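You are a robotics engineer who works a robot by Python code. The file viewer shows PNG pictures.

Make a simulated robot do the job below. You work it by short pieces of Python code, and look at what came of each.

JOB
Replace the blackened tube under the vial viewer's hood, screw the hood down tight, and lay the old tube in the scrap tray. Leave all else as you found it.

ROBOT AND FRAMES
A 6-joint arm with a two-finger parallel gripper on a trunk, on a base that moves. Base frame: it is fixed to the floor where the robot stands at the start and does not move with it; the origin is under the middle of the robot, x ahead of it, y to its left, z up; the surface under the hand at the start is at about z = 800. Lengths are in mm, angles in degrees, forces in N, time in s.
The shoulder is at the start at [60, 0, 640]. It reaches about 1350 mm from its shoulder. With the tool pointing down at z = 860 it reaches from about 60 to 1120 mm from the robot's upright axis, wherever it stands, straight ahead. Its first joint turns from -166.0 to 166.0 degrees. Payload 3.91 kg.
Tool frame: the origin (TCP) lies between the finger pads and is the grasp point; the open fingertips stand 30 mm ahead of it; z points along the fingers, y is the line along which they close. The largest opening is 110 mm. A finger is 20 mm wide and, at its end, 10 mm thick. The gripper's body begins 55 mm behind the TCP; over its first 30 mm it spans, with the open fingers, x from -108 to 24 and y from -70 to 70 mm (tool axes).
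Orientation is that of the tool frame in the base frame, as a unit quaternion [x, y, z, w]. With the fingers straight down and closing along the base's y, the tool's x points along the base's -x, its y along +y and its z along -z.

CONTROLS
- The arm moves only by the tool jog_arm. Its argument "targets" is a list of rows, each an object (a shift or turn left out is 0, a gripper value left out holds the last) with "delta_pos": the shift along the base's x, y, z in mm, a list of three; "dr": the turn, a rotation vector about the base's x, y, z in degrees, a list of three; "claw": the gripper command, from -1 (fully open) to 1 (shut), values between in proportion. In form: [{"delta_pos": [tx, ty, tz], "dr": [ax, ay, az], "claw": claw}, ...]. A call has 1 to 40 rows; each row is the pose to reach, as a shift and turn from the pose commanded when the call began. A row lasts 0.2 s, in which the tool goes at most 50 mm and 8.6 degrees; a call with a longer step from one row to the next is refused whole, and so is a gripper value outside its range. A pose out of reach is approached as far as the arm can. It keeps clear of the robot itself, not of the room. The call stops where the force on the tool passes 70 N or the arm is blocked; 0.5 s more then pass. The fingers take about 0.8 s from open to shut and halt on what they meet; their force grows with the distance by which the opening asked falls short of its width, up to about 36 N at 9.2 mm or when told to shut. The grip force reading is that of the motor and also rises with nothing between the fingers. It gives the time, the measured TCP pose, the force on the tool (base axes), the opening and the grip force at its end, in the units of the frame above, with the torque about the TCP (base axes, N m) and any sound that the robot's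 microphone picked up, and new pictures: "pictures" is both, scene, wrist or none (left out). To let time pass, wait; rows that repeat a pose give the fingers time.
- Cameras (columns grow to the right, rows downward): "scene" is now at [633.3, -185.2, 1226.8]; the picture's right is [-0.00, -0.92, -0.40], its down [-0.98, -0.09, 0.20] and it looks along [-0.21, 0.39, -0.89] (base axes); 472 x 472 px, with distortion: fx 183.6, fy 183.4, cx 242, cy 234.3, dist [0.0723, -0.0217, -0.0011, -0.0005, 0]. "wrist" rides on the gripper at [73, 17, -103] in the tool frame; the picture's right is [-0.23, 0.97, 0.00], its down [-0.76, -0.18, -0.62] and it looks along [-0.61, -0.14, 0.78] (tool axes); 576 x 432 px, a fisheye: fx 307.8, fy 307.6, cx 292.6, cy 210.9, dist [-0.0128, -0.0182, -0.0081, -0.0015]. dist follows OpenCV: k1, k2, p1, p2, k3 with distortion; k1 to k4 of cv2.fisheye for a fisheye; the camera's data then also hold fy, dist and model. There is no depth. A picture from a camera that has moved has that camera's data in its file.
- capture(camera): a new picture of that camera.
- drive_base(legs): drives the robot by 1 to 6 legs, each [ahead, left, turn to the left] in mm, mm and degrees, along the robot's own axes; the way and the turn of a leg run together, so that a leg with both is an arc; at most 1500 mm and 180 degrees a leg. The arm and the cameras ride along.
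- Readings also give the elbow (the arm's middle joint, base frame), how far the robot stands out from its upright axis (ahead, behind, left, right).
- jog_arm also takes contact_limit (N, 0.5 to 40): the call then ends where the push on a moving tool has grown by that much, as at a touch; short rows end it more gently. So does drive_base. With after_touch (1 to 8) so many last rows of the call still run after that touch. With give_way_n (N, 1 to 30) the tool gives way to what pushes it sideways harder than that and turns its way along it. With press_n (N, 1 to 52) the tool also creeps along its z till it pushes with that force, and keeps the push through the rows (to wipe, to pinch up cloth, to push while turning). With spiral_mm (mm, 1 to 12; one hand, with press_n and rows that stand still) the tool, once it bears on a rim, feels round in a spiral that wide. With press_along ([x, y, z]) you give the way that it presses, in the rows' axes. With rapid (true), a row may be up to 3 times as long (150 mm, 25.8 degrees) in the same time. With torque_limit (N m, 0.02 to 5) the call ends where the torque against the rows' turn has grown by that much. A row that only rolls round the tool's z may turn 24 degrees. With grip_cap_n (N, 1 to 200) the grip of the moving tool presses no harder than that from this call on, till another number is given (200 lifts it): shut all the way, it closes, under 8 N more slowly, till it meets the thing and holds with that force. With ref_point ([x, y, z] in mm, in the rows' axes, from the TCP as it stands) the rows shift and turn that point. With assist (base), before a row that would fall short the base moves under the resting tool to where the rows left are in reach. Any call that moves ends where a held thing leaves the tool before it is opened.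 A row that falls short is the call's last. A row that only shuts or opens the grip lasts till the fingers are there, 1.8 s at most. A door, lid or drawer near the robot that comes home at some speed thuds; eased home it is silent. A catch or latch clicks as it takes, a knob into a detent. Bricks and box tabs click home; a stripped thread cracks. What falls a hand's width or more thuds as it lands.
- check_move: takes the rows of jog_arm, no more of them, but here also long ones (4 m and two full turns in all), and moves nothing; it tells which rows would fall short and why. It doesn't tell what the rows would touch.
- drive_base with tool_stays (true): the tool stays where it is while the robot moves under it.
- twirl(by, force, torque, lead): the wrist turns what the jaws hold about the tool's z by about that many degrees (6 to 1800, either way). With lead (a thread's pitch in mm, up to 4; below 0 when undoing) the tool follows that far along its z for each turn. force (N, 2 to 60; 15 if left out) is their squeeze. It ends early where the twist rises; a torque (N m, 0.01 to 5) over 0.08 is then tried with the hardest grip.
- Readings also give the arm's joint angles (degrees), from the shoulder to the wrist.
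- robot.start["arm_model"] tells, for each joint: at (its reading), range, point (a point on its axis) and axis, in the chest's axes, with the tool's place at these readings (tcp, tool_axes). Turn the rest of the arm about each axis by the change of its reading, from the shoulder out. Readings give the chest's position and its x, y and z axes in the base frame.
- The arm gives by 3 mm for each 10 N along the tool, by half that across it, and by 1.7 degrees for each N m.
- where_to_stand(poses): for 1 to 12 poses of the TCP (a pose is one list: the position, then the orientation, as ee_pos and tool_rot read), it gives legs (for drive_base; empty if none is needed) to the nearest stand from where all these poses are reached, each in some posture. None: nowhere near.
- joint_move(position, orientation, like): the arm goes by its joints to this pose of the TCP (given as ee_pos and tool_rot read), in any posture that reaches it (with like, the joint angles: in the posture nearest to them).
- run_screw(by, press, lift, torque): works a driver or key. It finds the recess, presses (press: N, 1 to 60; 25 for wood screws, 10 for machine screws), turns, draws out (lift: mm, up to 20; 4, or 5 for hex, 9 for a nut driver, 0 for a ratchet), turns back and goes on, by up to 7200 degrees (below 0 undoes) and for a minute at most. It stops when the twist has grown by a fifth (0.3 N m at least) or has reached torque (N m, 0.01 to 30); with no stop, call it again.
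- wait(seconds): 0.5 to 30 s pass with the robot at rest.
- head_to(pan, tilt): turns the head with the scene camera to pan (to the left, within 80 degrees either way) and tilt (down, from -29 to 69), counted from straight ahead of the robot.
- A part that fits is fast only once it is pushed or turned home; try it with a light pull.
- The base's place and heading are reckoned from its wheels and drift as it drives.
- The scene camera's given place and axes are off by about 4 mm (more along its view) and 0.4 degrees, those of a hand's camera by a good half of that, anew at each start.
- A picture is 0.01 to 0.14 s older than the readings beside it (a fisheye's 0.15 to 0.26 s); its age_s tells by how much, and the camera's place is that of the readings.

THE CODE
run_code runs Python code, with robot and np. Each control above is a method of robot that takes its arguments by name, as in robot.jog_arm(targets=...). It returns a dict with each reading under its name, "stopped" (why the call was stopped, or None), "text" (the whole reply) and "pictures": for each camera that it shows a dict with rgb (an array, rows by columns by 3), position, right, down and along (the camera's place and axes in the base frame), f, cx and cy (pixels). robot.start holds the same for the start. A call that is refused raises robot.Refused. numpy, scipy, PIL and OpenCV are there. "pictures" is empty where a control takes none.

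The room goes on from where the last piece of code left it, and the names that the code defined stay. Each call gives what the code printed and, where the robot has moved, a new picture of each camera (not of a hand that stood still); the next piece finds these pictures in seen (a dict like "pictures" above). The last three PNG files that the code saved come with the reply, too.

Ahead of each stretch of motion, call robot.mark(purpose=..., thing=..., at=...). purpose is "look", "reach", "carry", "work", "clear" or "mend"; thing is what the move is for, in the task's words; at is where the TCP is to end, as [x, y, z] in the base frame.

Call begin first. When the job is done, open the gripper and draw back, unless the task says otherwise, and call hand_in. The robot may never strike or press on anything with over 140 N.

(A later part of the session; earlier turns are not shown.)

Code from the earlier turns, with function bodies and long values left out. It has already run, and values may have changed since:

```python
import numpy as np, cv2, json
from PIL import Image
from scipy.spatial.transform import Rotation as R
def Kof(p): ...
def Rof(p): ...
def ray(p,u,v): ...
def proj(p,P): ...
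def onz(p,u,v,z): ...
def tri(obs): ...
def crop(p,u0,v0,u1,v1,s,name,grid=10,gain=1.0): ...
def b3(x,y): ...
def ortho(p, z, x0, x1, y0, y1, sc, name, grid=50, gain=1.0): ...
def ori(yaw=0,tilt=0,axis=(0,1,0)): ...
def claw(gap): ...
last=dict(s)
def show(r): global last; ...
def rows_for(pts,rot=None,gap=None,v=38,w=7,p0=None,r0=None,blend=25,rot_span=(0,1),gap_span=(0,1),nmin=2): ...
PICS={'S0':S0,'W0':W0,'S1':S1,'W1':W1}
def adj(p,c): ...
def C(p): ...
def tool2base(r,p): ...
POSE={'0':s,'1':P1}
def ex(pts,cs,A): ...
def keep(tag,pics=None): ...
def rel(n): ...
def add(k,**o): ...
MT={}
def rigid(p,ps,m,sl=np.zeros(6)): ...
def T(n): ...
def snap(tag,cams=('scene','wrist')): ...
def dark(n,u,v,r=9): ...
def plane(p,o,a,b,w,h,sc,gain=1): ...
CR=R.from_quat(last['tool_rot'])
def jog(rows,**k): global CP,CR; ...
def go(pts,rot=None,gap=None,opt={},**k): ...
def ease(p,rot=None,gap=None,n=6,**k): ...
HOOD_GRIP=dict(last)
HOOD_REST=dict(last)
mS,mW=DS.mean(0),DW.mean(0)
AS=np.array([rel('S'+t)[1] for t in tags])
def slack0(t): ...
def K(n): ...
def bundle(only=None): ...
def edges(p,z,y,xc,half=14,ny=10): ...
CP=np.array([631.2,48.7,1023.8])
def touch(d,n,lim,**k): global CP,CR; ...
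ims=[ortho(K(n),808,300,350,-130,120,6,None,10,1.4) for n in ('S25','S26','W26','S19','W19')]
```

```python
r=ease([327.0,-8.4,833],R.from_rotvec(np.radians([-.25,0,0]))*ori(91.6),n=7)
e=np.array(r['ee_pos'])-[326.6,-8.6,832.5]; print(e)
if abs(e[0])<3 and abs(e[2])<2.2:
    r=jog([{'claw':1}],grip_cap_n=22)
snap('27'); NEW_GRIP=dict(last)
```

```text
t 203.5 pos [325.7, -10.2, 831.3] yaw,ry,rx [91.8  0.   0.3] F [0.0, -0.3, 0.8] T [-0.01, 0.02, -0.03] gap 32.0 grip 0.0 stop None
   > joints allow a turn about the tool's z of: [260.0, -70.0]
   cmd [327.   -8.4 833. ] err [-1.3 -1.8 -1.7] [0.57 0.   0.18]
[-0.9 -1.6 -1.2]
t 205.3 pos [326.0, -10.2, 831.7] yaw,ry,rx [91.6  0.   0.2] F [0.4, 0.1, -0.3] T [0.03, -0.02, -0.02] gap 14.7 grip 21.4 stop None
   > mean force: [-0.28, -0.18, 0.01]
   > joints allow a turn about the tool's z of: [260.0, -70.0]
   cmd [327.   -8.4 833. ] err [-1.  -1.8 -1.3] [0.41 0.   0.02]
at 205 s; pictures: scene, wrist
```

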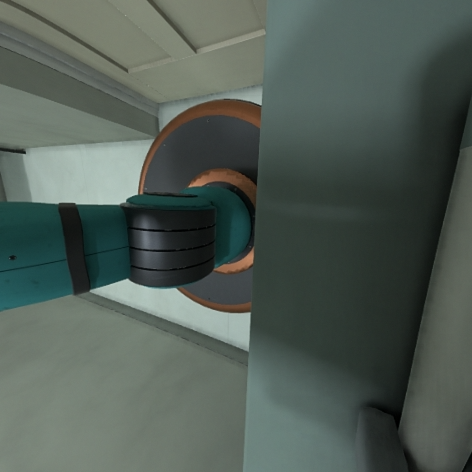

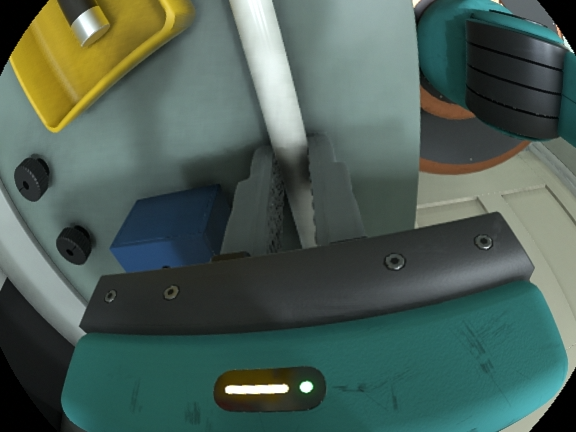

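```python
robot.mark(purpose='carry',thing="new tube",at=[631.3,47.1,1031])
r=go([[327,-8.4,960],[450,25,1092],[631.3,47.1,1092],[631.3,47.1,1056]],R.from_rotvec(np.radians([.05,0,0]))*ori(89.5),blend=75,rot_span=(.2,.8))
snap('28')
robot.mark(purpose='look',thing="new tube's end and its holder",at=[631.3,47.1,1056])
h=show(robot.head_to(pan=-25,tilt=5)); print(h['head pan, tilt'])
import time; time.sleep(.4)
PICS['H28']=robot.capture(camera='scene')['pictures']['scene']
print(rel('S28'),rel('H28'))
crop(PICS['H28'],0,0,472,472,3,'a.png',grid=50,gain=1.3)
```

```text
t 209.9 pos [630.0, 46.5, 1054.9] yaw,ry,rx [89.6  0.1  0.4] F [0.9, 0.3, -0.6] T [-0.01, 0.0, -0.03] gap 14.7 grip 21.1 stop None
   > joints allow a turn about the tool's z of: [250.0, -80.0]
   cmd [ 631.3   47.1 1056. ] err [-1.3 -0.6 -1.1] [0.36 0.08 0.09]
t 211.4 pos [630.2, 46.8, 1054.6] yaw,ry,rx [89.6  0.1  0.4] F [-1.0, -0.5, -0.9] T [-0.02, -0.02, -0.03] gap 14.7 grip 21.2 stop None
[-25.0, 5.1]
(array([-89.74599765,  37.59593163, -43.4132679 ]), array([-28.16313562,  -9.07171153, -90.75256748])) (array([-101.80621213,  -39.91839527,  -45.13963769]), array([ 15.58492137,  23.45100905, -87.28690395]))
at 211 s; pictures: scene, wrist, a.png
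```

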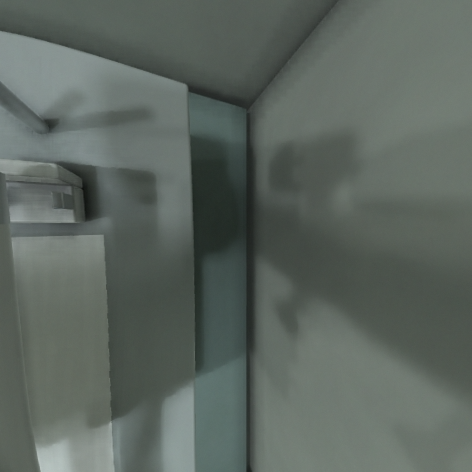

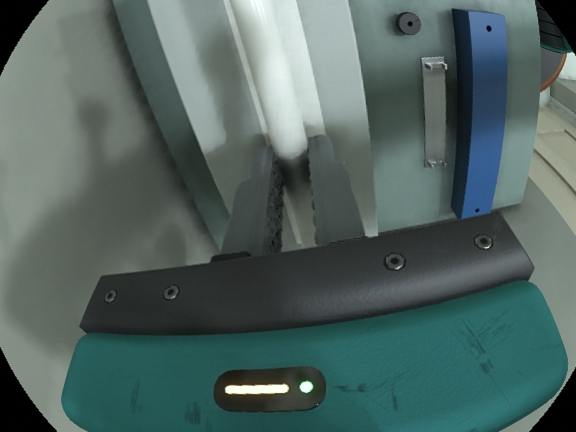

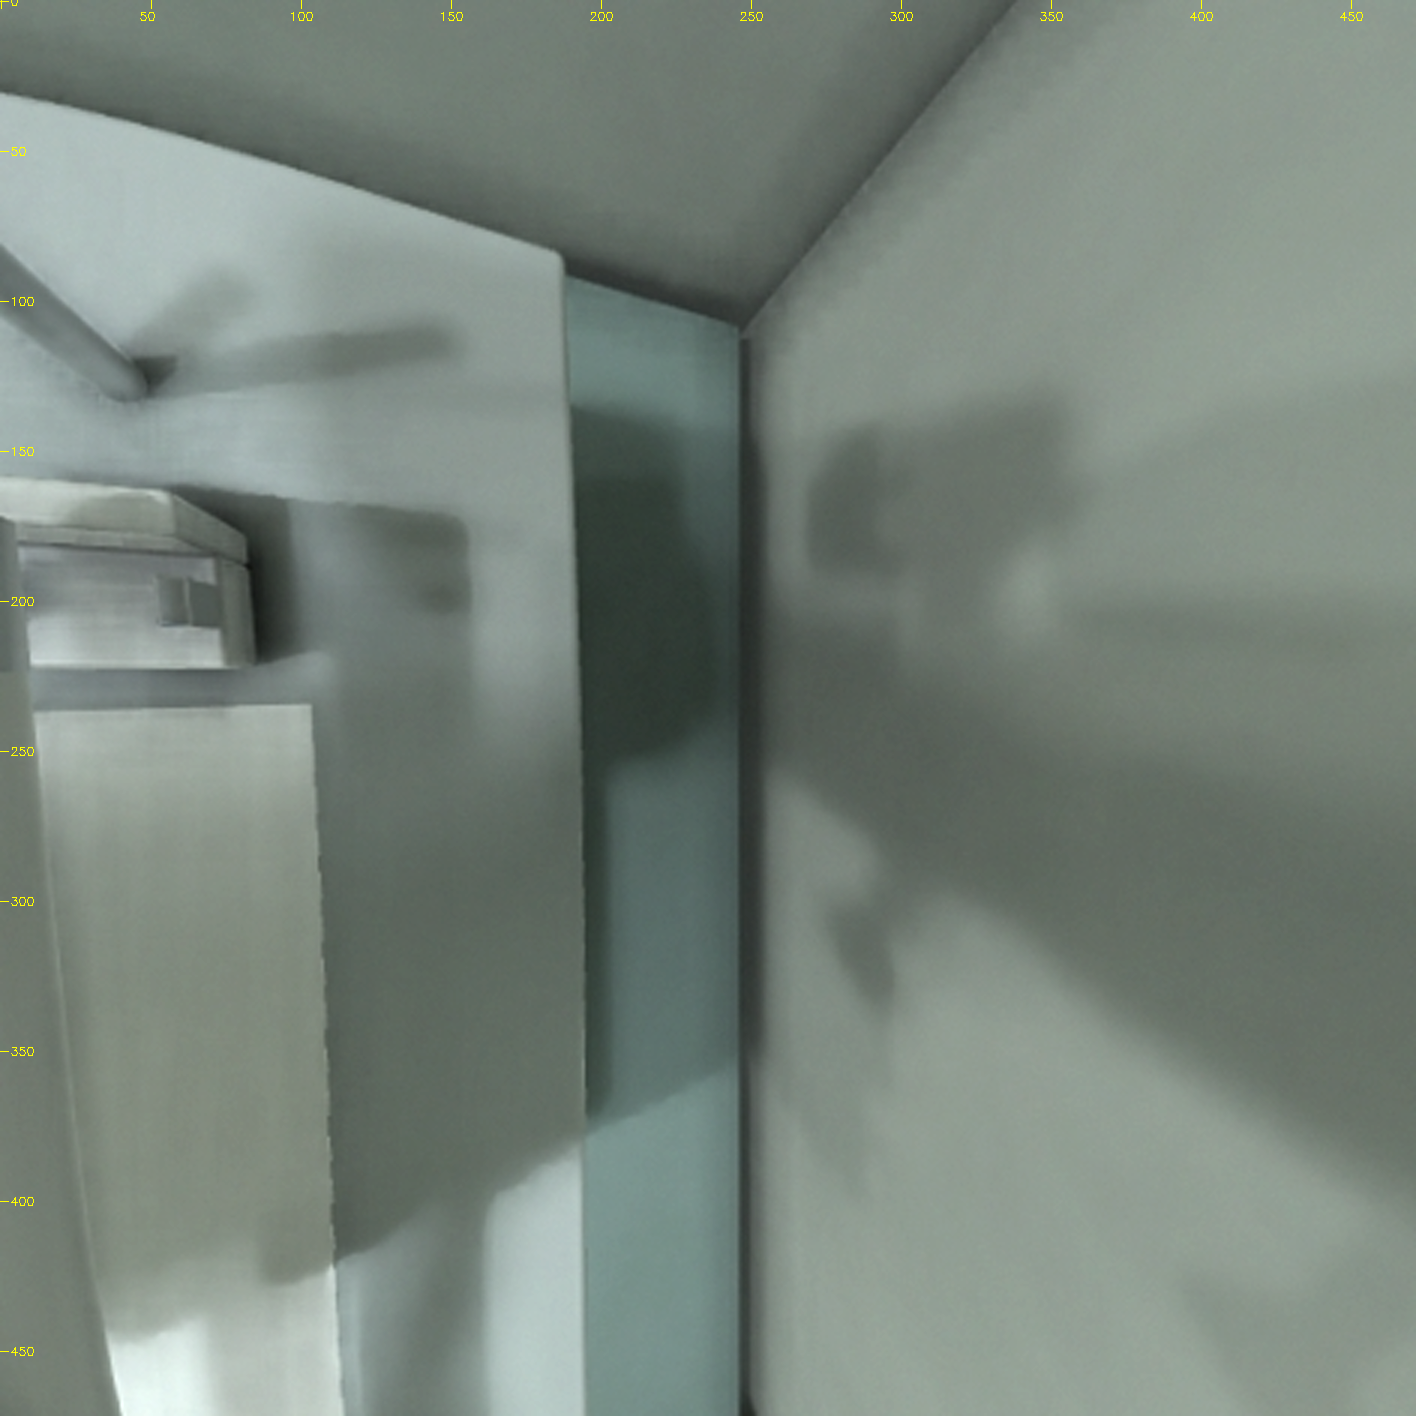

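```python
h=show(robot.head_to(pan=0,tilt=4)); print(h['head pan, tilt'])
time.sleep(.4)
PICS['G28']=PICS.pop('H28')
def snap(tag,cams=('scene','wrist')):
    time.sleep(.4); p={}
    for c in cams: p.update(robot.capture(camera=c)['pictures'])
    if 'scene' in p: PICS['H'+tag]=p['scene']
    if 'wrist' in p: PICS['W'+tag]=p['wrist']
    POSE[tag]=dict(last)
snap('29')
def setH():
    rs=[rel(n) for n in PICS if n[0]=='H']; g=np.r_[np.mean([x[0] for x in rs],0),np.mean([x[1] for x in rs],0)]
    Rs=R.from_rotvec(np.radians(AS.mean(0))); dp=Rs.inv().apply(MT['S'][:3]-mS); dR=Rs.inv()*R.from_rotvec(np.radians(MT['S'][3:]))
    Rh=R.from_rotvec(np.radians(g[3:])); MT['H']=np.r_[g[:3]+Rh.apply(dp),np.degrees((Rh*dR).as_rotvec())]; print(g.round(2),MT['H'].round(2))
setH()
crop(PICS['H29'],170,110,330,280,8,'a.png',gain=1.3)
a=ortho(K('H29'),1012,600,660,110,200,8,None,10,1.3); b=ortho(K('H29'),last['ee_pos'][2]-23.6,600,660,110,200,8,None,10,1.3)
c=ortho(K('H29'),988,600,660,20,200,8,None,10,1.3)
Image.fromarray(np.vstack([np.hstack([a,b]),c])).save('b.png')
```

```text
t 212.7 pos [630.2, 46.8, 1054.5] yaw,ry,rx [89.6  0.1  0.4] F [0.1, 0.7, -0.6] T [0.0, -0.06, 0.0] gap 14.7 grip 21.5 stop None
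[0.0, 4.1]
[-103.17   -0.42  -37.17   -3.24    3.23  -89.95] [-100.86   -3.71  -34.69   -2.98    3.38  -90.07]
at 213 s; pictures: scene, wrist, a.png, b.png
```

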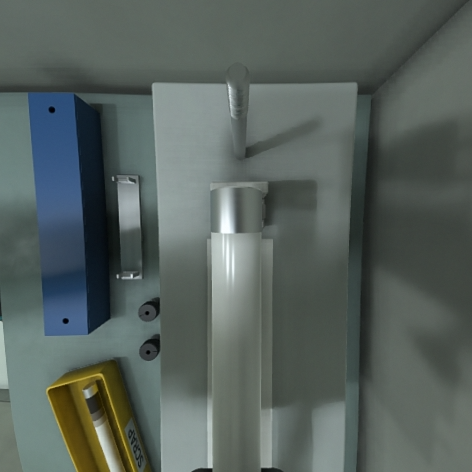

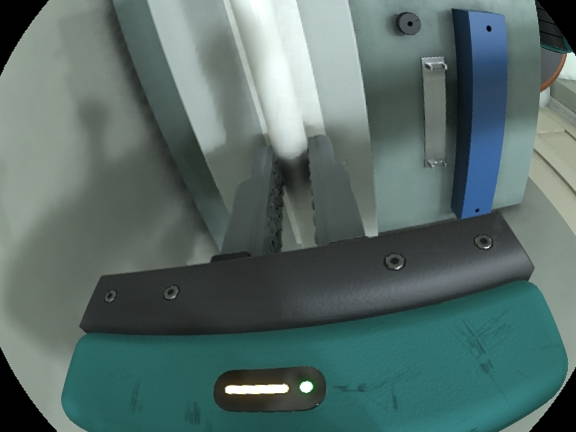

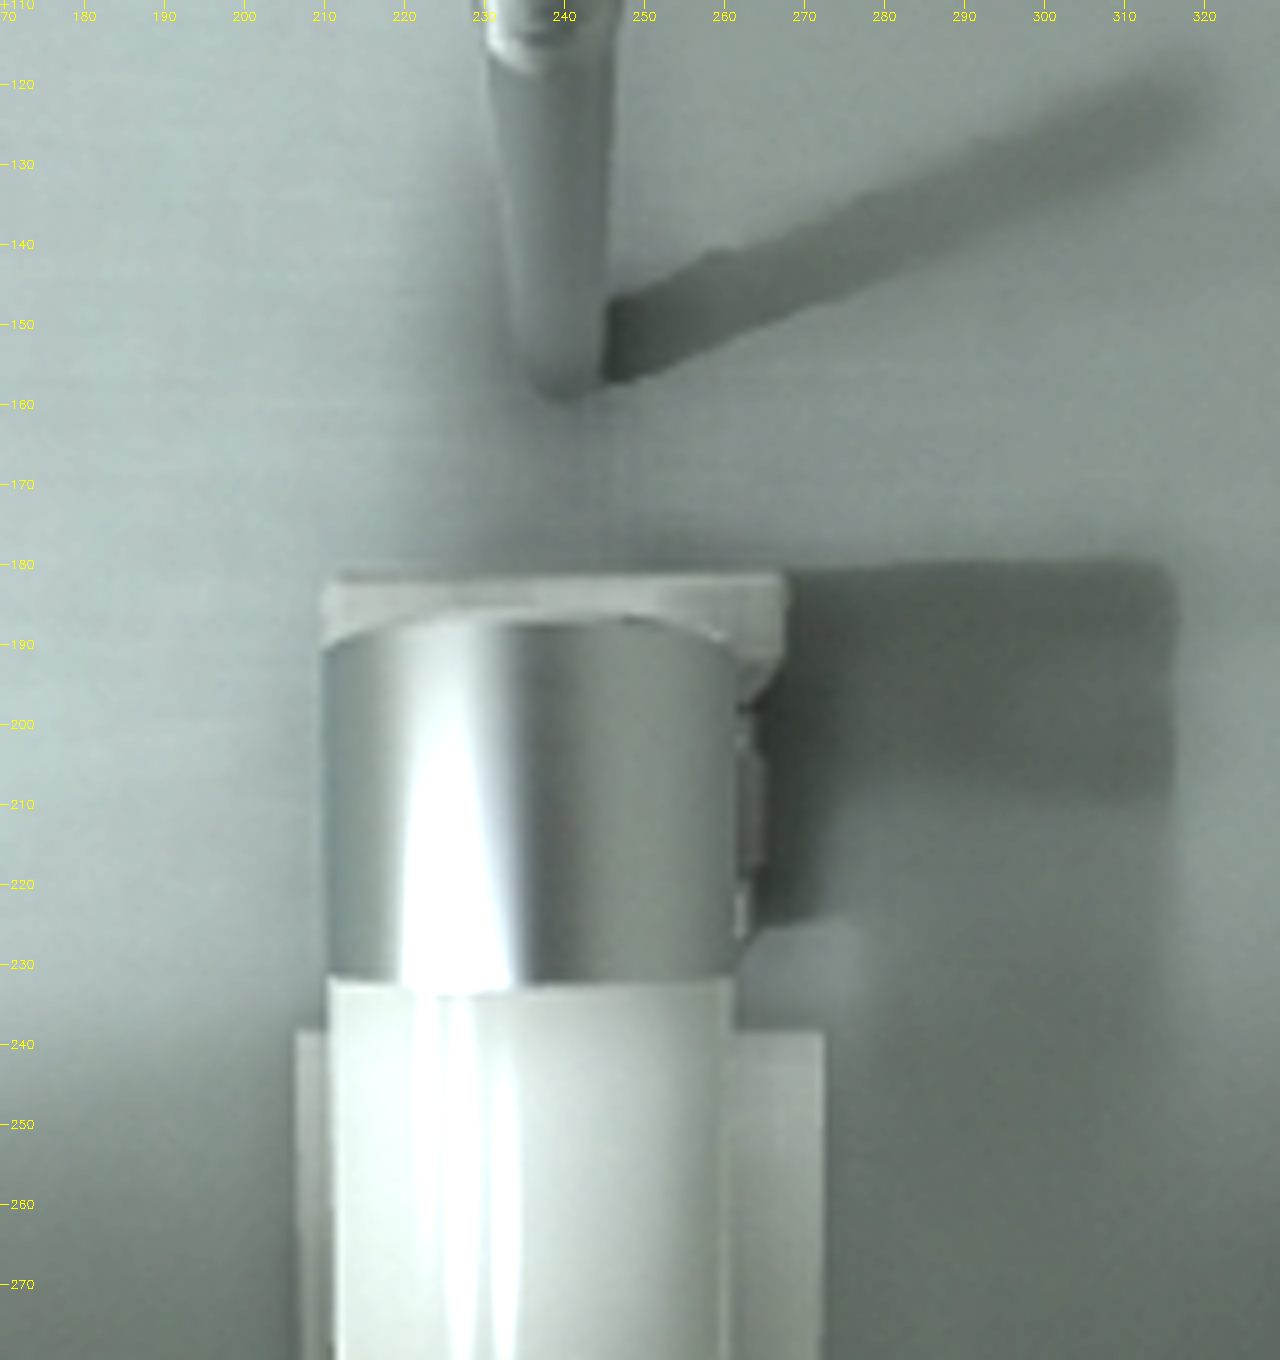

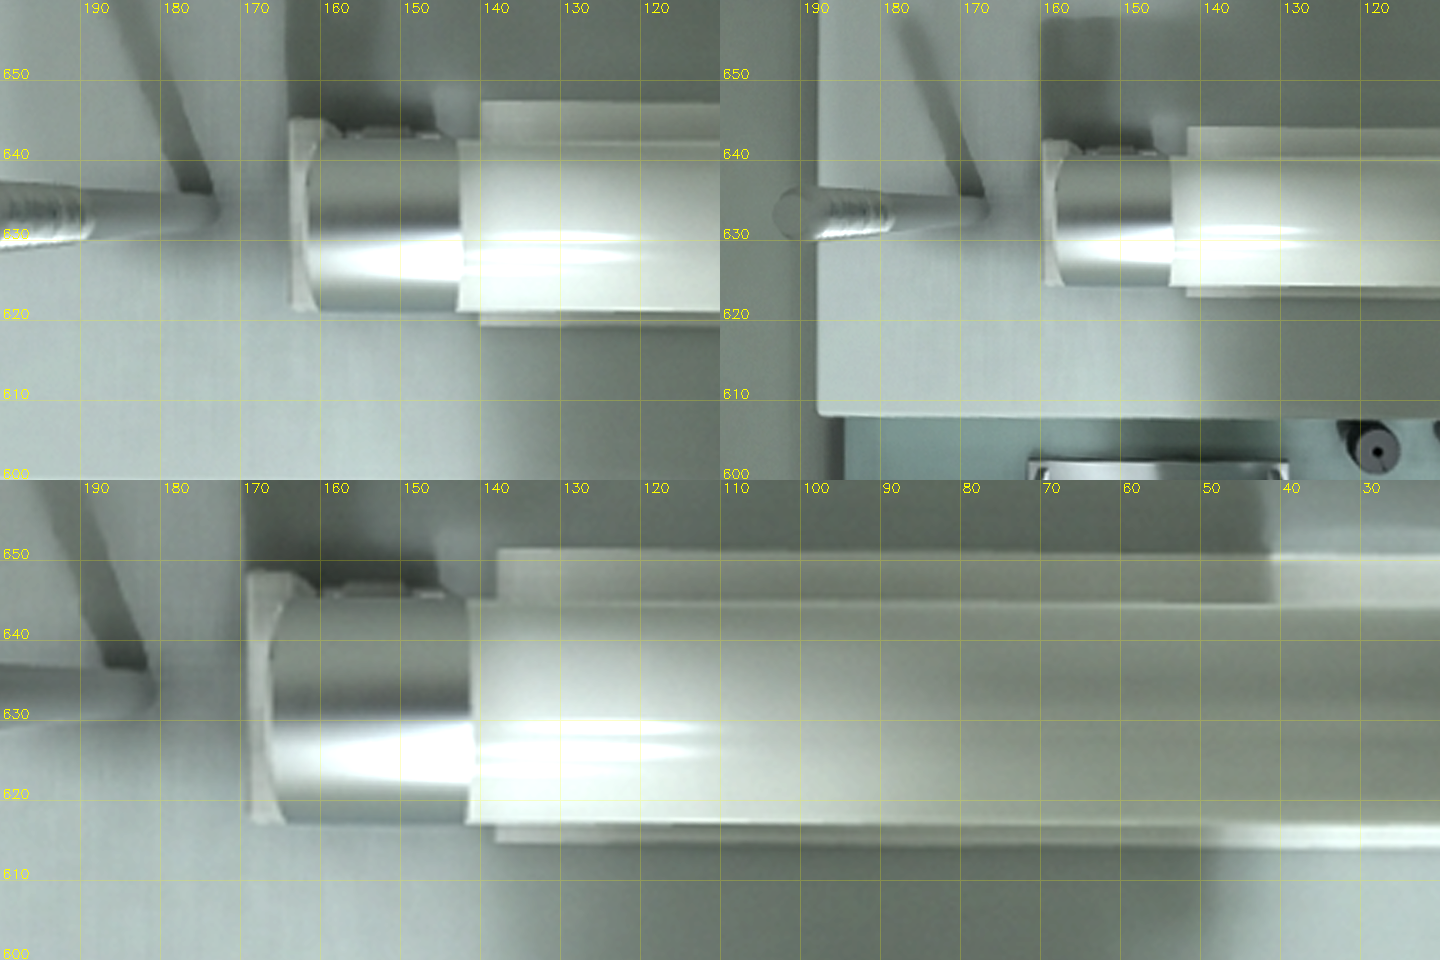

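```python
robot.mark(purpose='carry',thing="new tube",at=[631,48,1031])
r=ease(CP+[0.5,1.2,-8.5],n=5)
snap('30'); setH()
def tubecheck(t,name='b.png'):
    zt=POSE[t]['ee_pos'][2]-23.6
    a=ortho(K('H'+t),1012,615,650,130,175,16,None,5,1.3); b=ortho(K('H'+t),zt+7,615,650,130,175,16,None,5,1.3)
    c=ortho(K('H'+t),988,600,660,20,200,8,None,10,1.3)
    Image.fromarray(np.vstack([np.hstack([a,b]),c])).save(name)
tubecheck('30')
```

```text
t 214.0 pos [630.8, 47.8, 1047.9] yaw,ry,rx [89.6  0.1  0.4] F [-0.9, 0.3, -0.2] T [0.0, -0.03, -0.03] gap 14.7 grip 20.8 stop None
   > joints allow a turn about the tool's z of: [250.0, -80.0]
   cmd [ 631.8   48.3 1047.5] err [-1.  -0.5  0.4] [0.36 0.08 0.09]
[-103.37   -0.17  -36.92   -3.25    3.23  -89.95] [-101.06   -3.45  -34.44   -2.98    3.38  -90.07]
at 214 s; pictures: scene, wrist, b.png
```

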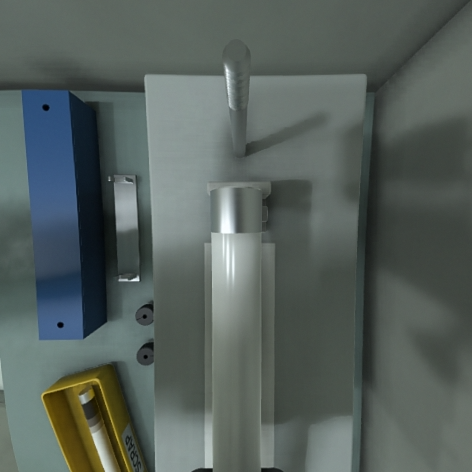

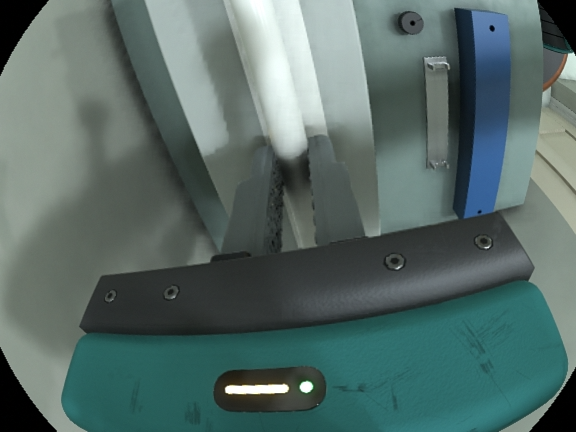

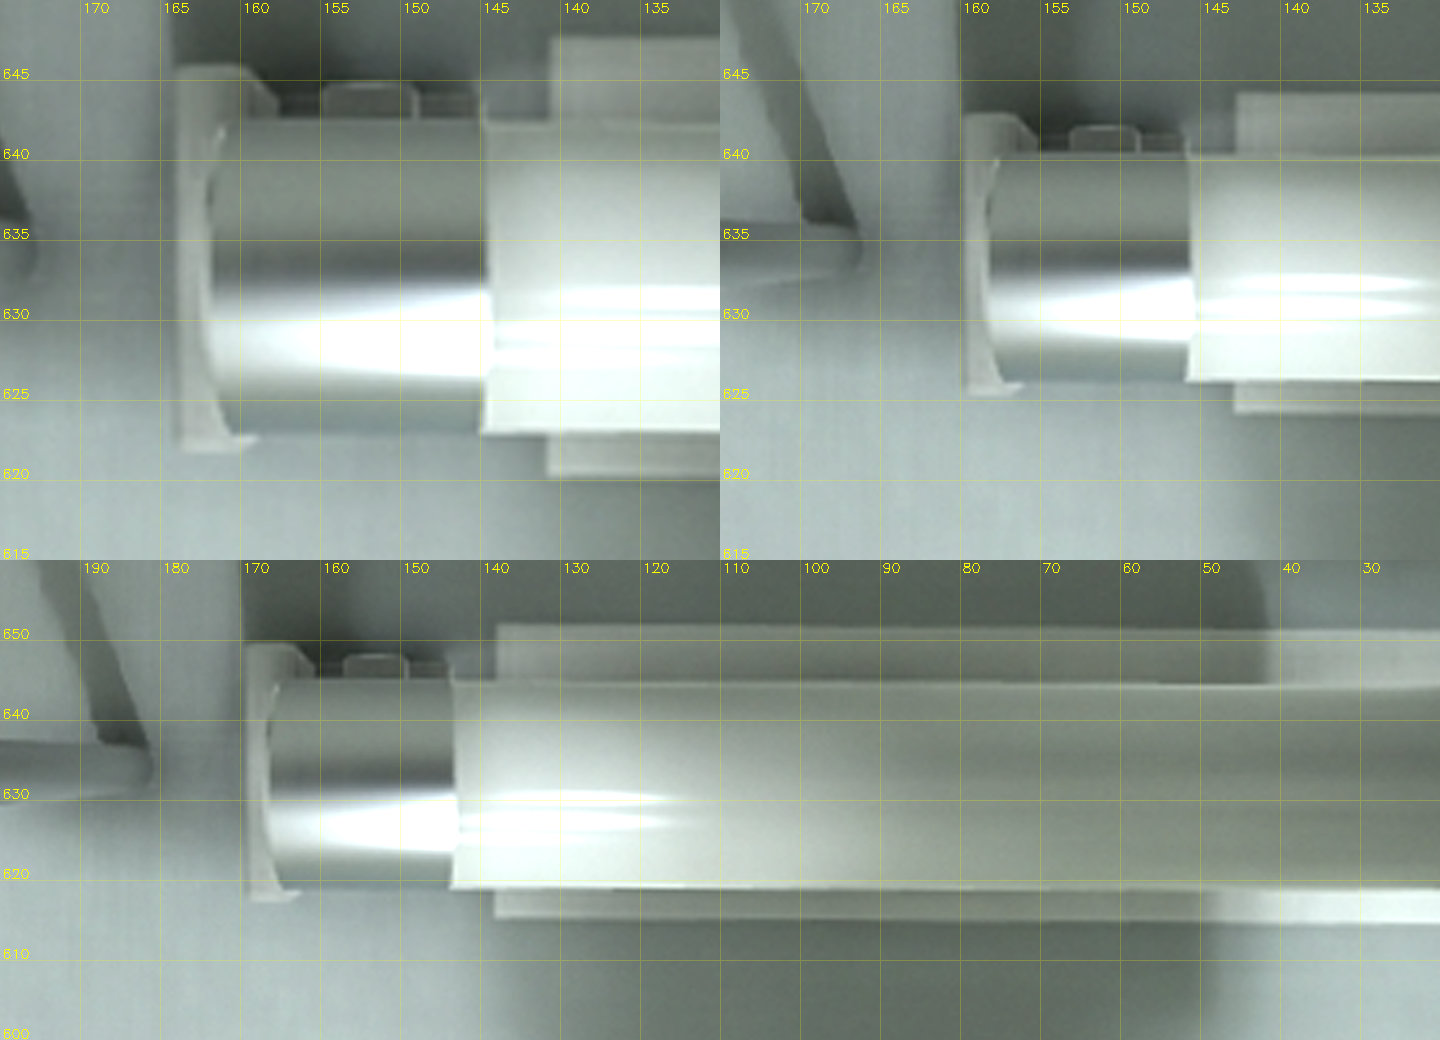

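```python
r=touch([0.6,-0.3,-22],16,5)
snap('31'); setH(); tubecheck('31')
```

```text
t 217.1 pos [631.0, 46.8, 1033.5] yaw,ry,rx [89.5  0.1  0.2] F [-1.0, -0.4, 0.9] T [0.08, 0.05, -0.02] gap 14.7 grip 21.3 stop stopped in row 13: the force on the tool changed by as much as was asked; the commanded pose now lies on the row's line, as far along as the tool got
   > joints allow a turn about the tool's z of: [250.0, -80.0]
   > heard: snap
   > stopped in row 13: the force on the tool changed by as much as was asked; the commanded pose now lies on the row's line, as far along as the tool got
   cmd [ 631.    46.8 1033.5] err [0. 0. 0.] [0. 0. 0.]
[-103.57   -0.13  -37.03   -3.23    3.19  -89.96] [-101.26   -3.42  -34.55   -2.96    3.34  -90.08]
at 217 s; pictures: scene, wrist, b.png
```

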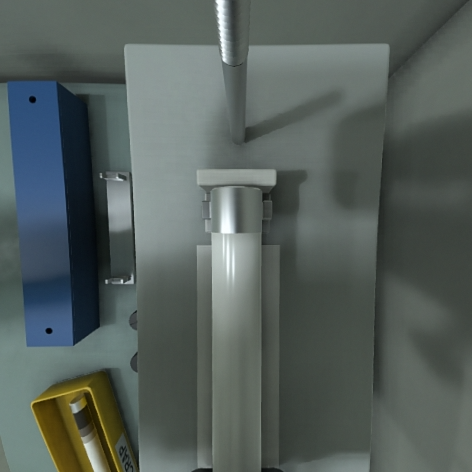

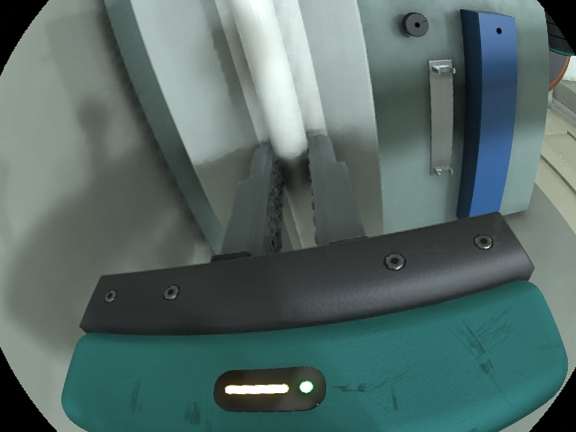

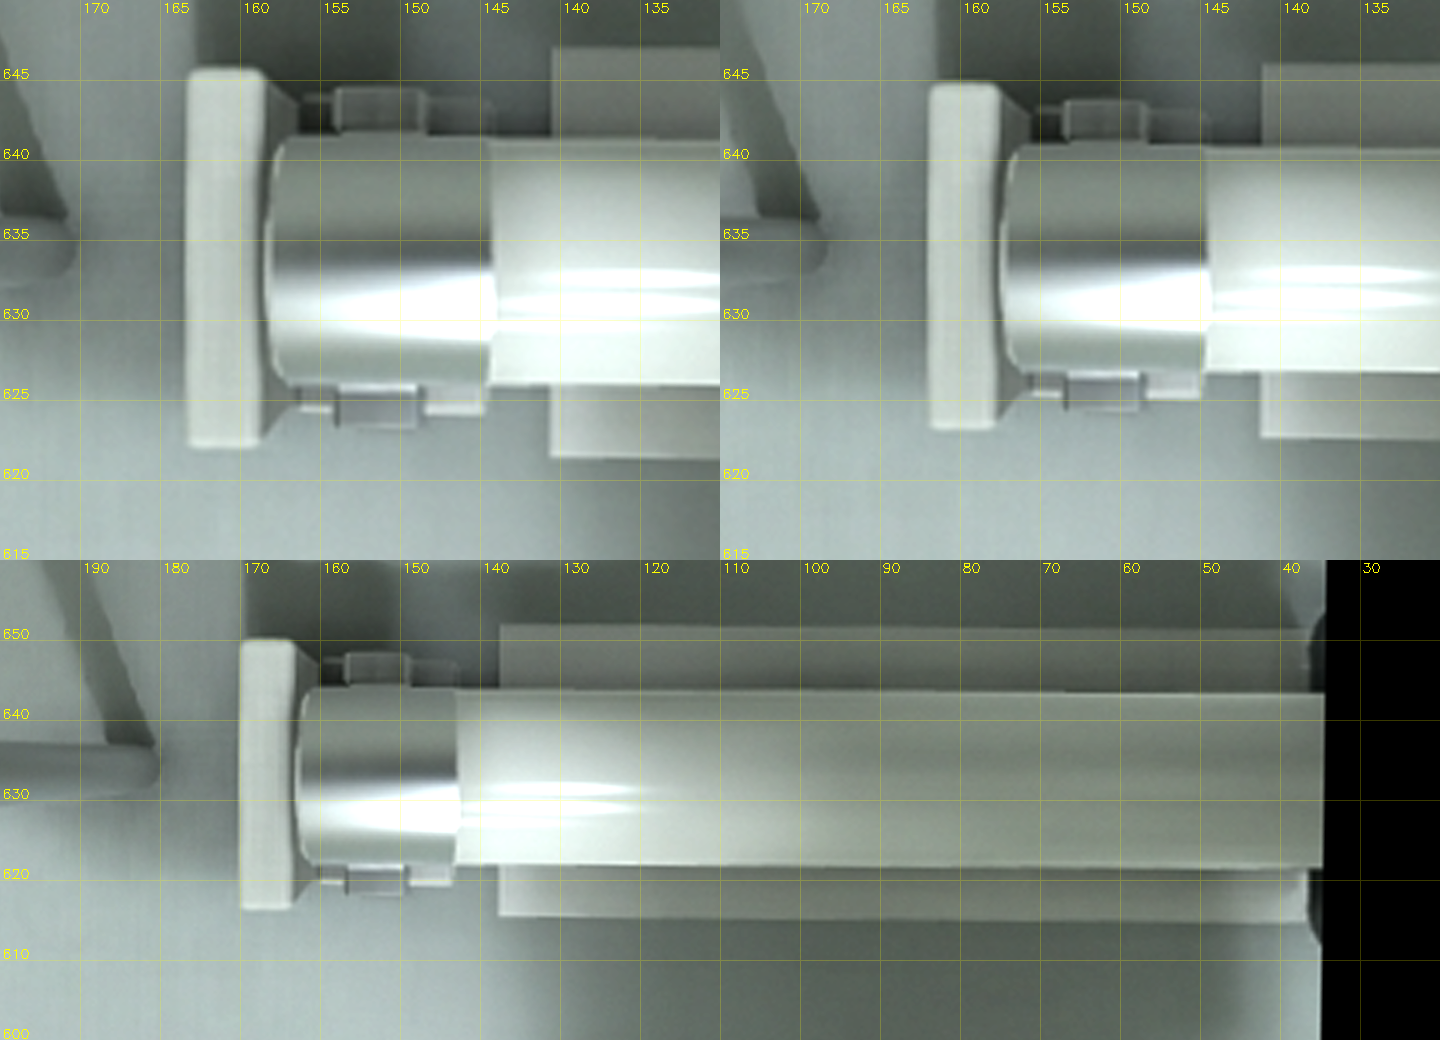

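```python
robot.mark(purpose='work',thing="new tube",at=[631,47,1032])
r=jog([{'delta_pos':[0,0,-1]},{'delta_pos':[0,0,-2.2]},{'delta_pos':[0,0,-3.2]}])
snap('32')
```

```text
t 217.8 pos [631.1, 46.8, 1033.5] yaw,ry,rx [89.5  0.1  0.2] F [-2.1, -3.0, 9.1] T [-0.27, 0.06, 0.01] gap 14.7 grip 21.1 stop None
   > joints allow a turn about the tool's z of: [250.0, -80.0]
   cmd [ 632.2   48.1 1030.3] err [-1.1 -1.3  3.2] [0.19 0.08 0.01]
at 218 s; pictures: scene, wrist
```

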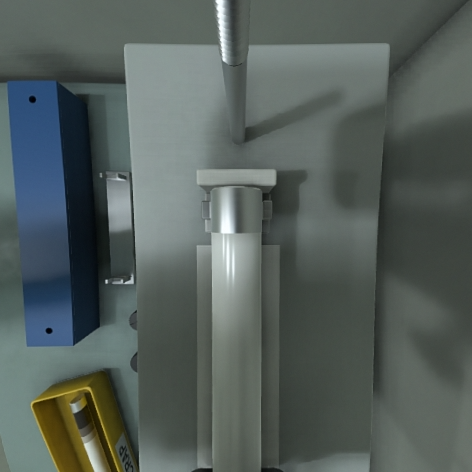

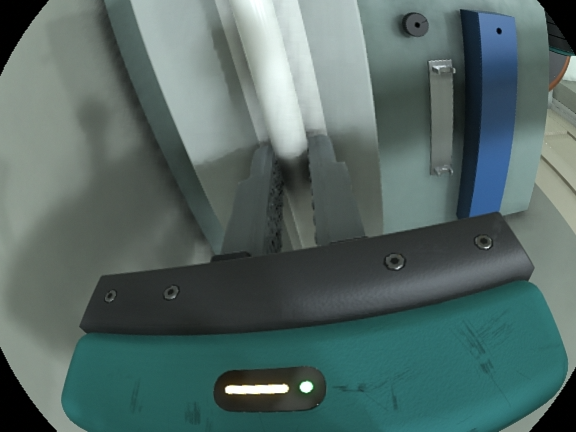

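```python
r=jog([{'delta_pos':[0,0,2]},{'delta_pos':[0,0,3.6]},{'delta_pos':[0,0,4.4]}])
snap('33')
for n,z in (('W23',1010),('W33',1010)): print(n,[edges(K(n),z,y,631) for y in (15,-15)])
```

```text
t 218.5 pos [631.1, 46.8, 1033.5] yaw,ry,rx [89.5  0.1  0.2] F [-6.5, -3.1, -2.1] T [-0.15, -0.01, -0.08] gap 14.7 grip 21.9 stop None
   > joints allow a turn about the tool's z of: [250.0, -80.0]
   cmd [ 632.2   48.1 1034.7] err [-1.1 -1.3 -1.2] [0.19 0.08 0.01]
W23 [(np.float64(630.7), np.float64(16.0)), (np.float64(630.35), np.float64(15.7))]
W33 [(np.float64(630.05), np.float64(14.5)), (np.float64(630.6), np.float64(16.0))]
at 219 s; pictures: scene, wrist
```

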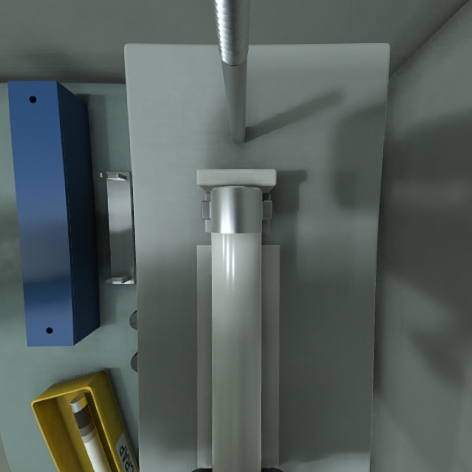

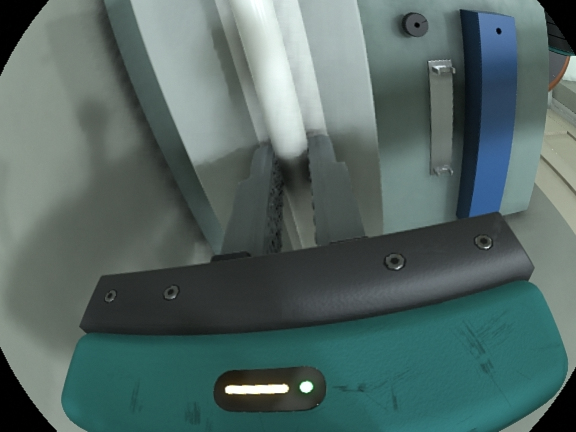

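```python
robot.mark(purpose='clear',thing="new tube",at=[631,47,1130])
r=jog([{'delta_pos':[-.9,-.5,-1.2],'claw':claw(20)},{'delta_pos':[-.9,-.5,-1.2],'claw':claw(34)}],grip_cap_n=200)
r=go([[631,47,1135]],gap=72,v=30)
snap('34'); setH()
a=ortho(K('H34'),1012,595,670,-90,190,5,None,10,1.3); b=ortho(K('W34'),1012,595,670,-90,190,5,None,10,1.1)
Image.fromarray(np.vstack([a,b])).save('a.png')
crop(PICS['H34'],0,0,472,472,3,'b.png',grid=50,gain=1.3)
for n in ('H29','H30','H31','H34','S21','S23','W21','W23','W26','W29'):
    o=[]
    for P in ([398,16,842],[400,287,842]):
        u,v=proj(K(n),P)[0]
        try:
            h=dark(n,u,v,8); o.append(onz(K(n),*h,842).round(1))
        except Exception as e: o.append(None)
    print(n,o)
print(HOOD_REST['ee_pos'],POSE['20']['ee_pos'],HOOD_GRIP['ee_pos'])
```

```text
t 219.3 pos [630.1, 48.0, 1034.5] yaw,ry,rx [89.5 -0.1  0.2] F [-0.2, 0.8, 0.4] T [0.0, -0.03, -0.02] gap 33.7 grip 0.1 stop None
   > joints allow a turn about the tool's z of: [250.0, -80.0]
   cmd [ 631.3   47.6 1033.5] err [-1.2  0.4  1. ] [ 0.19 -0.08  0.01]
t 220.9 pos [631.0, 46.2, 1135.4] yaw,ry,rx [89.5 -0.1  0.2] F [-0.3, 0.7, -0.5] T [0.01, 0.03, -0.05] gap 71.6 grip 0.1 stop None
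   > joints allow a turn about the tool's z of: [250.0, -80.0]
   cmd [ 631.   47. 1135.] err [-0.  -0.8  0.4] [ 0.19 -0.08  0.01]
[-1.0373e+02 -2.0000e-02 -3.7130e+01 -3.2400e+00  3.1700e+00 -8.9970e+01] [-101.42   -3.3   -34.64   -2.97    3.32  -90.09]
H29 [array([400. ,  18.4, 842. ]), array([401.9, 285.9, 842. ])]
H30 [array([400.9,  18.2, 842. ]), array([402.4, 285.9, 842. ])]
H31 [array([401.5,  17.4, 842. ]), array([403.8, 284.4, 842. ])]
H34 [array([401.5,  19. , 842. ]), array([402.9, 286.7, 842. ])]
S21 [array([394.2,  22.7, 842. ]), array([402. , 286.1, 842. ])]
S23 [array([400.,  19., 842.]), array([401. , 285.9, 842. ])]
W21 [array([400.3,  17.1, 842. ]), array([402. , 285.4, 842. ])]
W23 [array([399. ,  17.7, 842. ]), array([406.8, 273.6, 842. ])]
W26 [array([396.8,  16.4, 842. ]), array([390.9, 262.9, 842. ])]
W29 [array([397.7,  17.3, 842. ]), array([394.8, 300.1, 842. ])]
[397.5, 151.2, 844.9] [399.6, 152.7, 846.0] [630.3, 49.3, 1035.2]
at 221 s; pictures: scene, wrist, a.png, b.png
```

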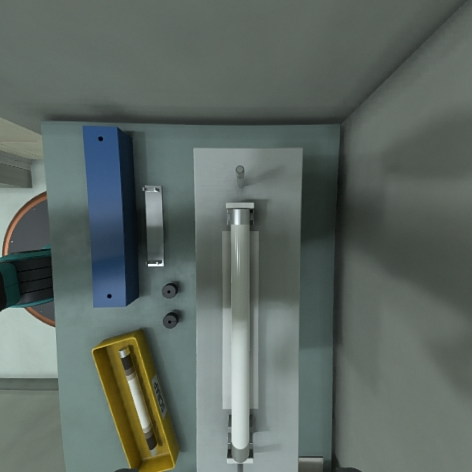

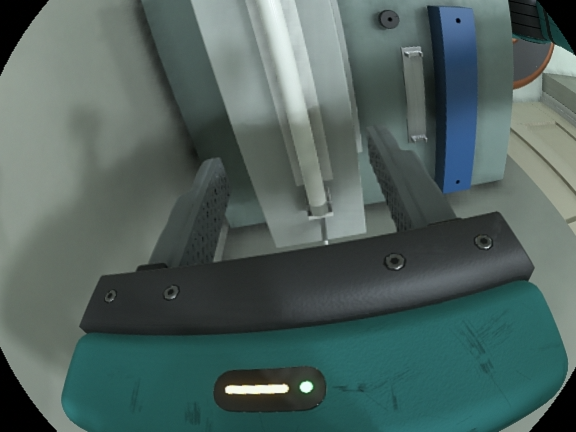

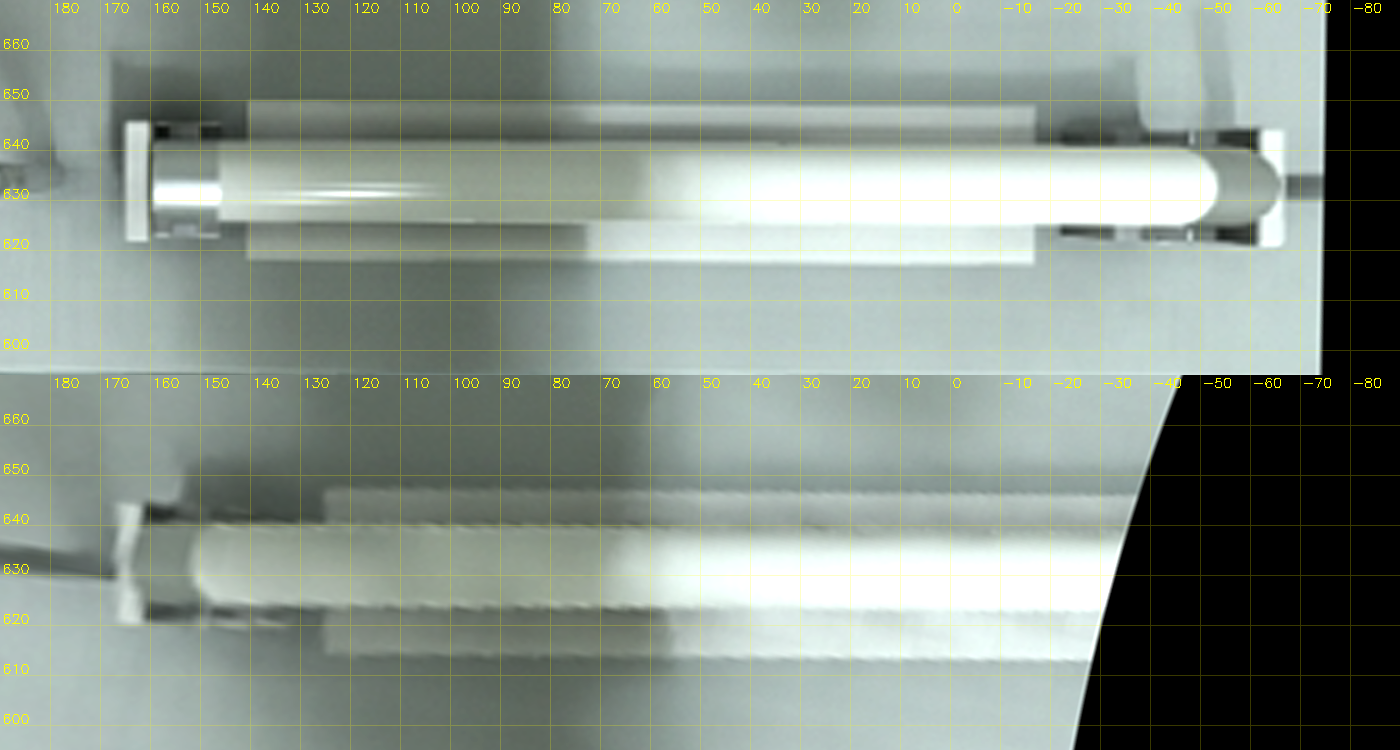

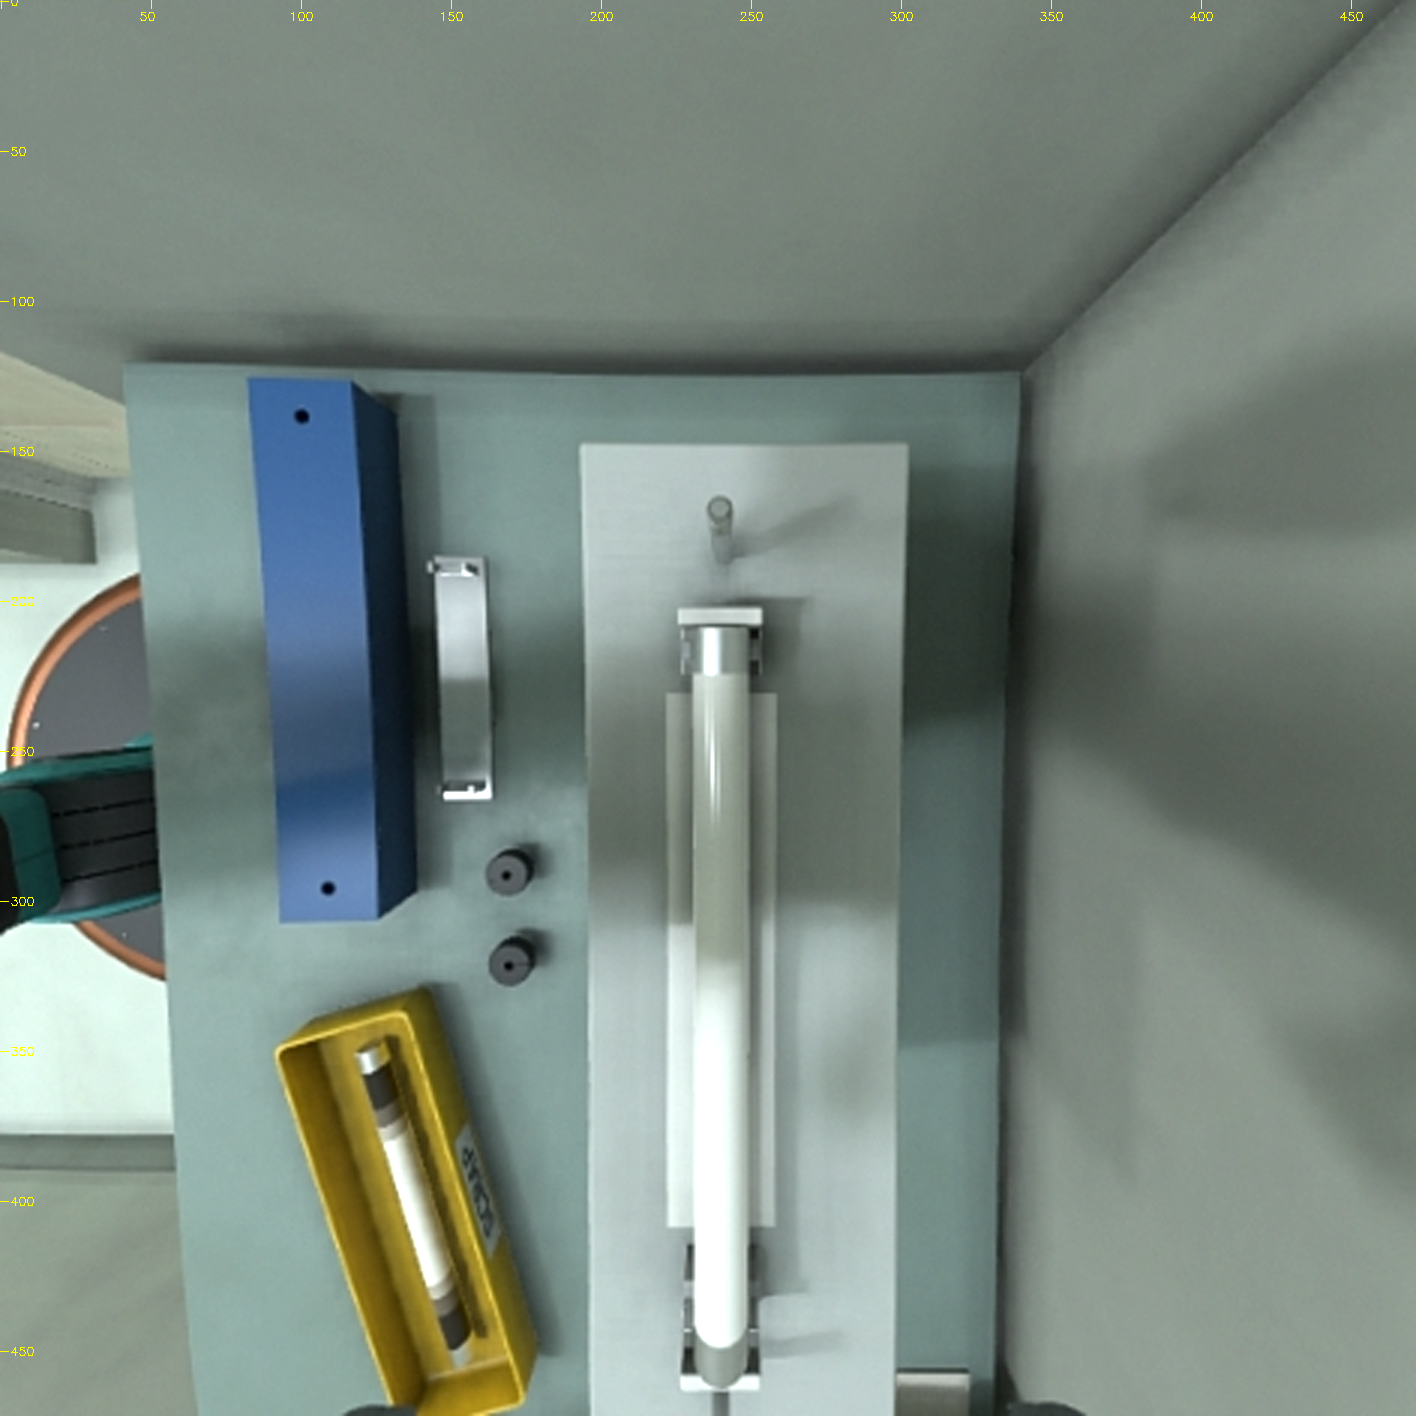

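```python
robot.mark(purpose='reach',thing="vial viewer's hood",at=[398.7,152,847])
r=go([[520,100,1125],[399,152,1010],[399,152,885]],R.from_rotvec(np.radians([-.15,0,0]))*ori(89.5),blend=70)
snap('35'); setH()
a=ortho(K('H35'),842,360,440,-10,320,4,None,10,1.3); b=ortho(K('W35'),842,360,440,-10,320,4,None,10,1.1)
Image.fromarray(np.vstack([a,b])).save('a.png')
```

```text
t 224.0 pos [397.5, 151.0, 885.0] yaw,ry,rx [89.5 -0.1  0.2] F [0.5, -1.3, 0.4] T [0.01, -0.01, -0.01] gap 71.6 grip 0.1 stop None
   > joints allow a turn about the tool's z of: [230.0, -100.0]
   cmd [399. 152. 885.] err [-1.5 -1.  -0. ] [ 0.39 -0.08  0.01]
[-1.0372e+02  7.0000e-02 -3.7110e+01 -3.2600e+00  3.1700e+00 -8.9970e+01] [-101.41   -3.21  -34.62   -2.99    3.32  -90.09]
at 224 s; pictures: scene, wrist, a.png
```

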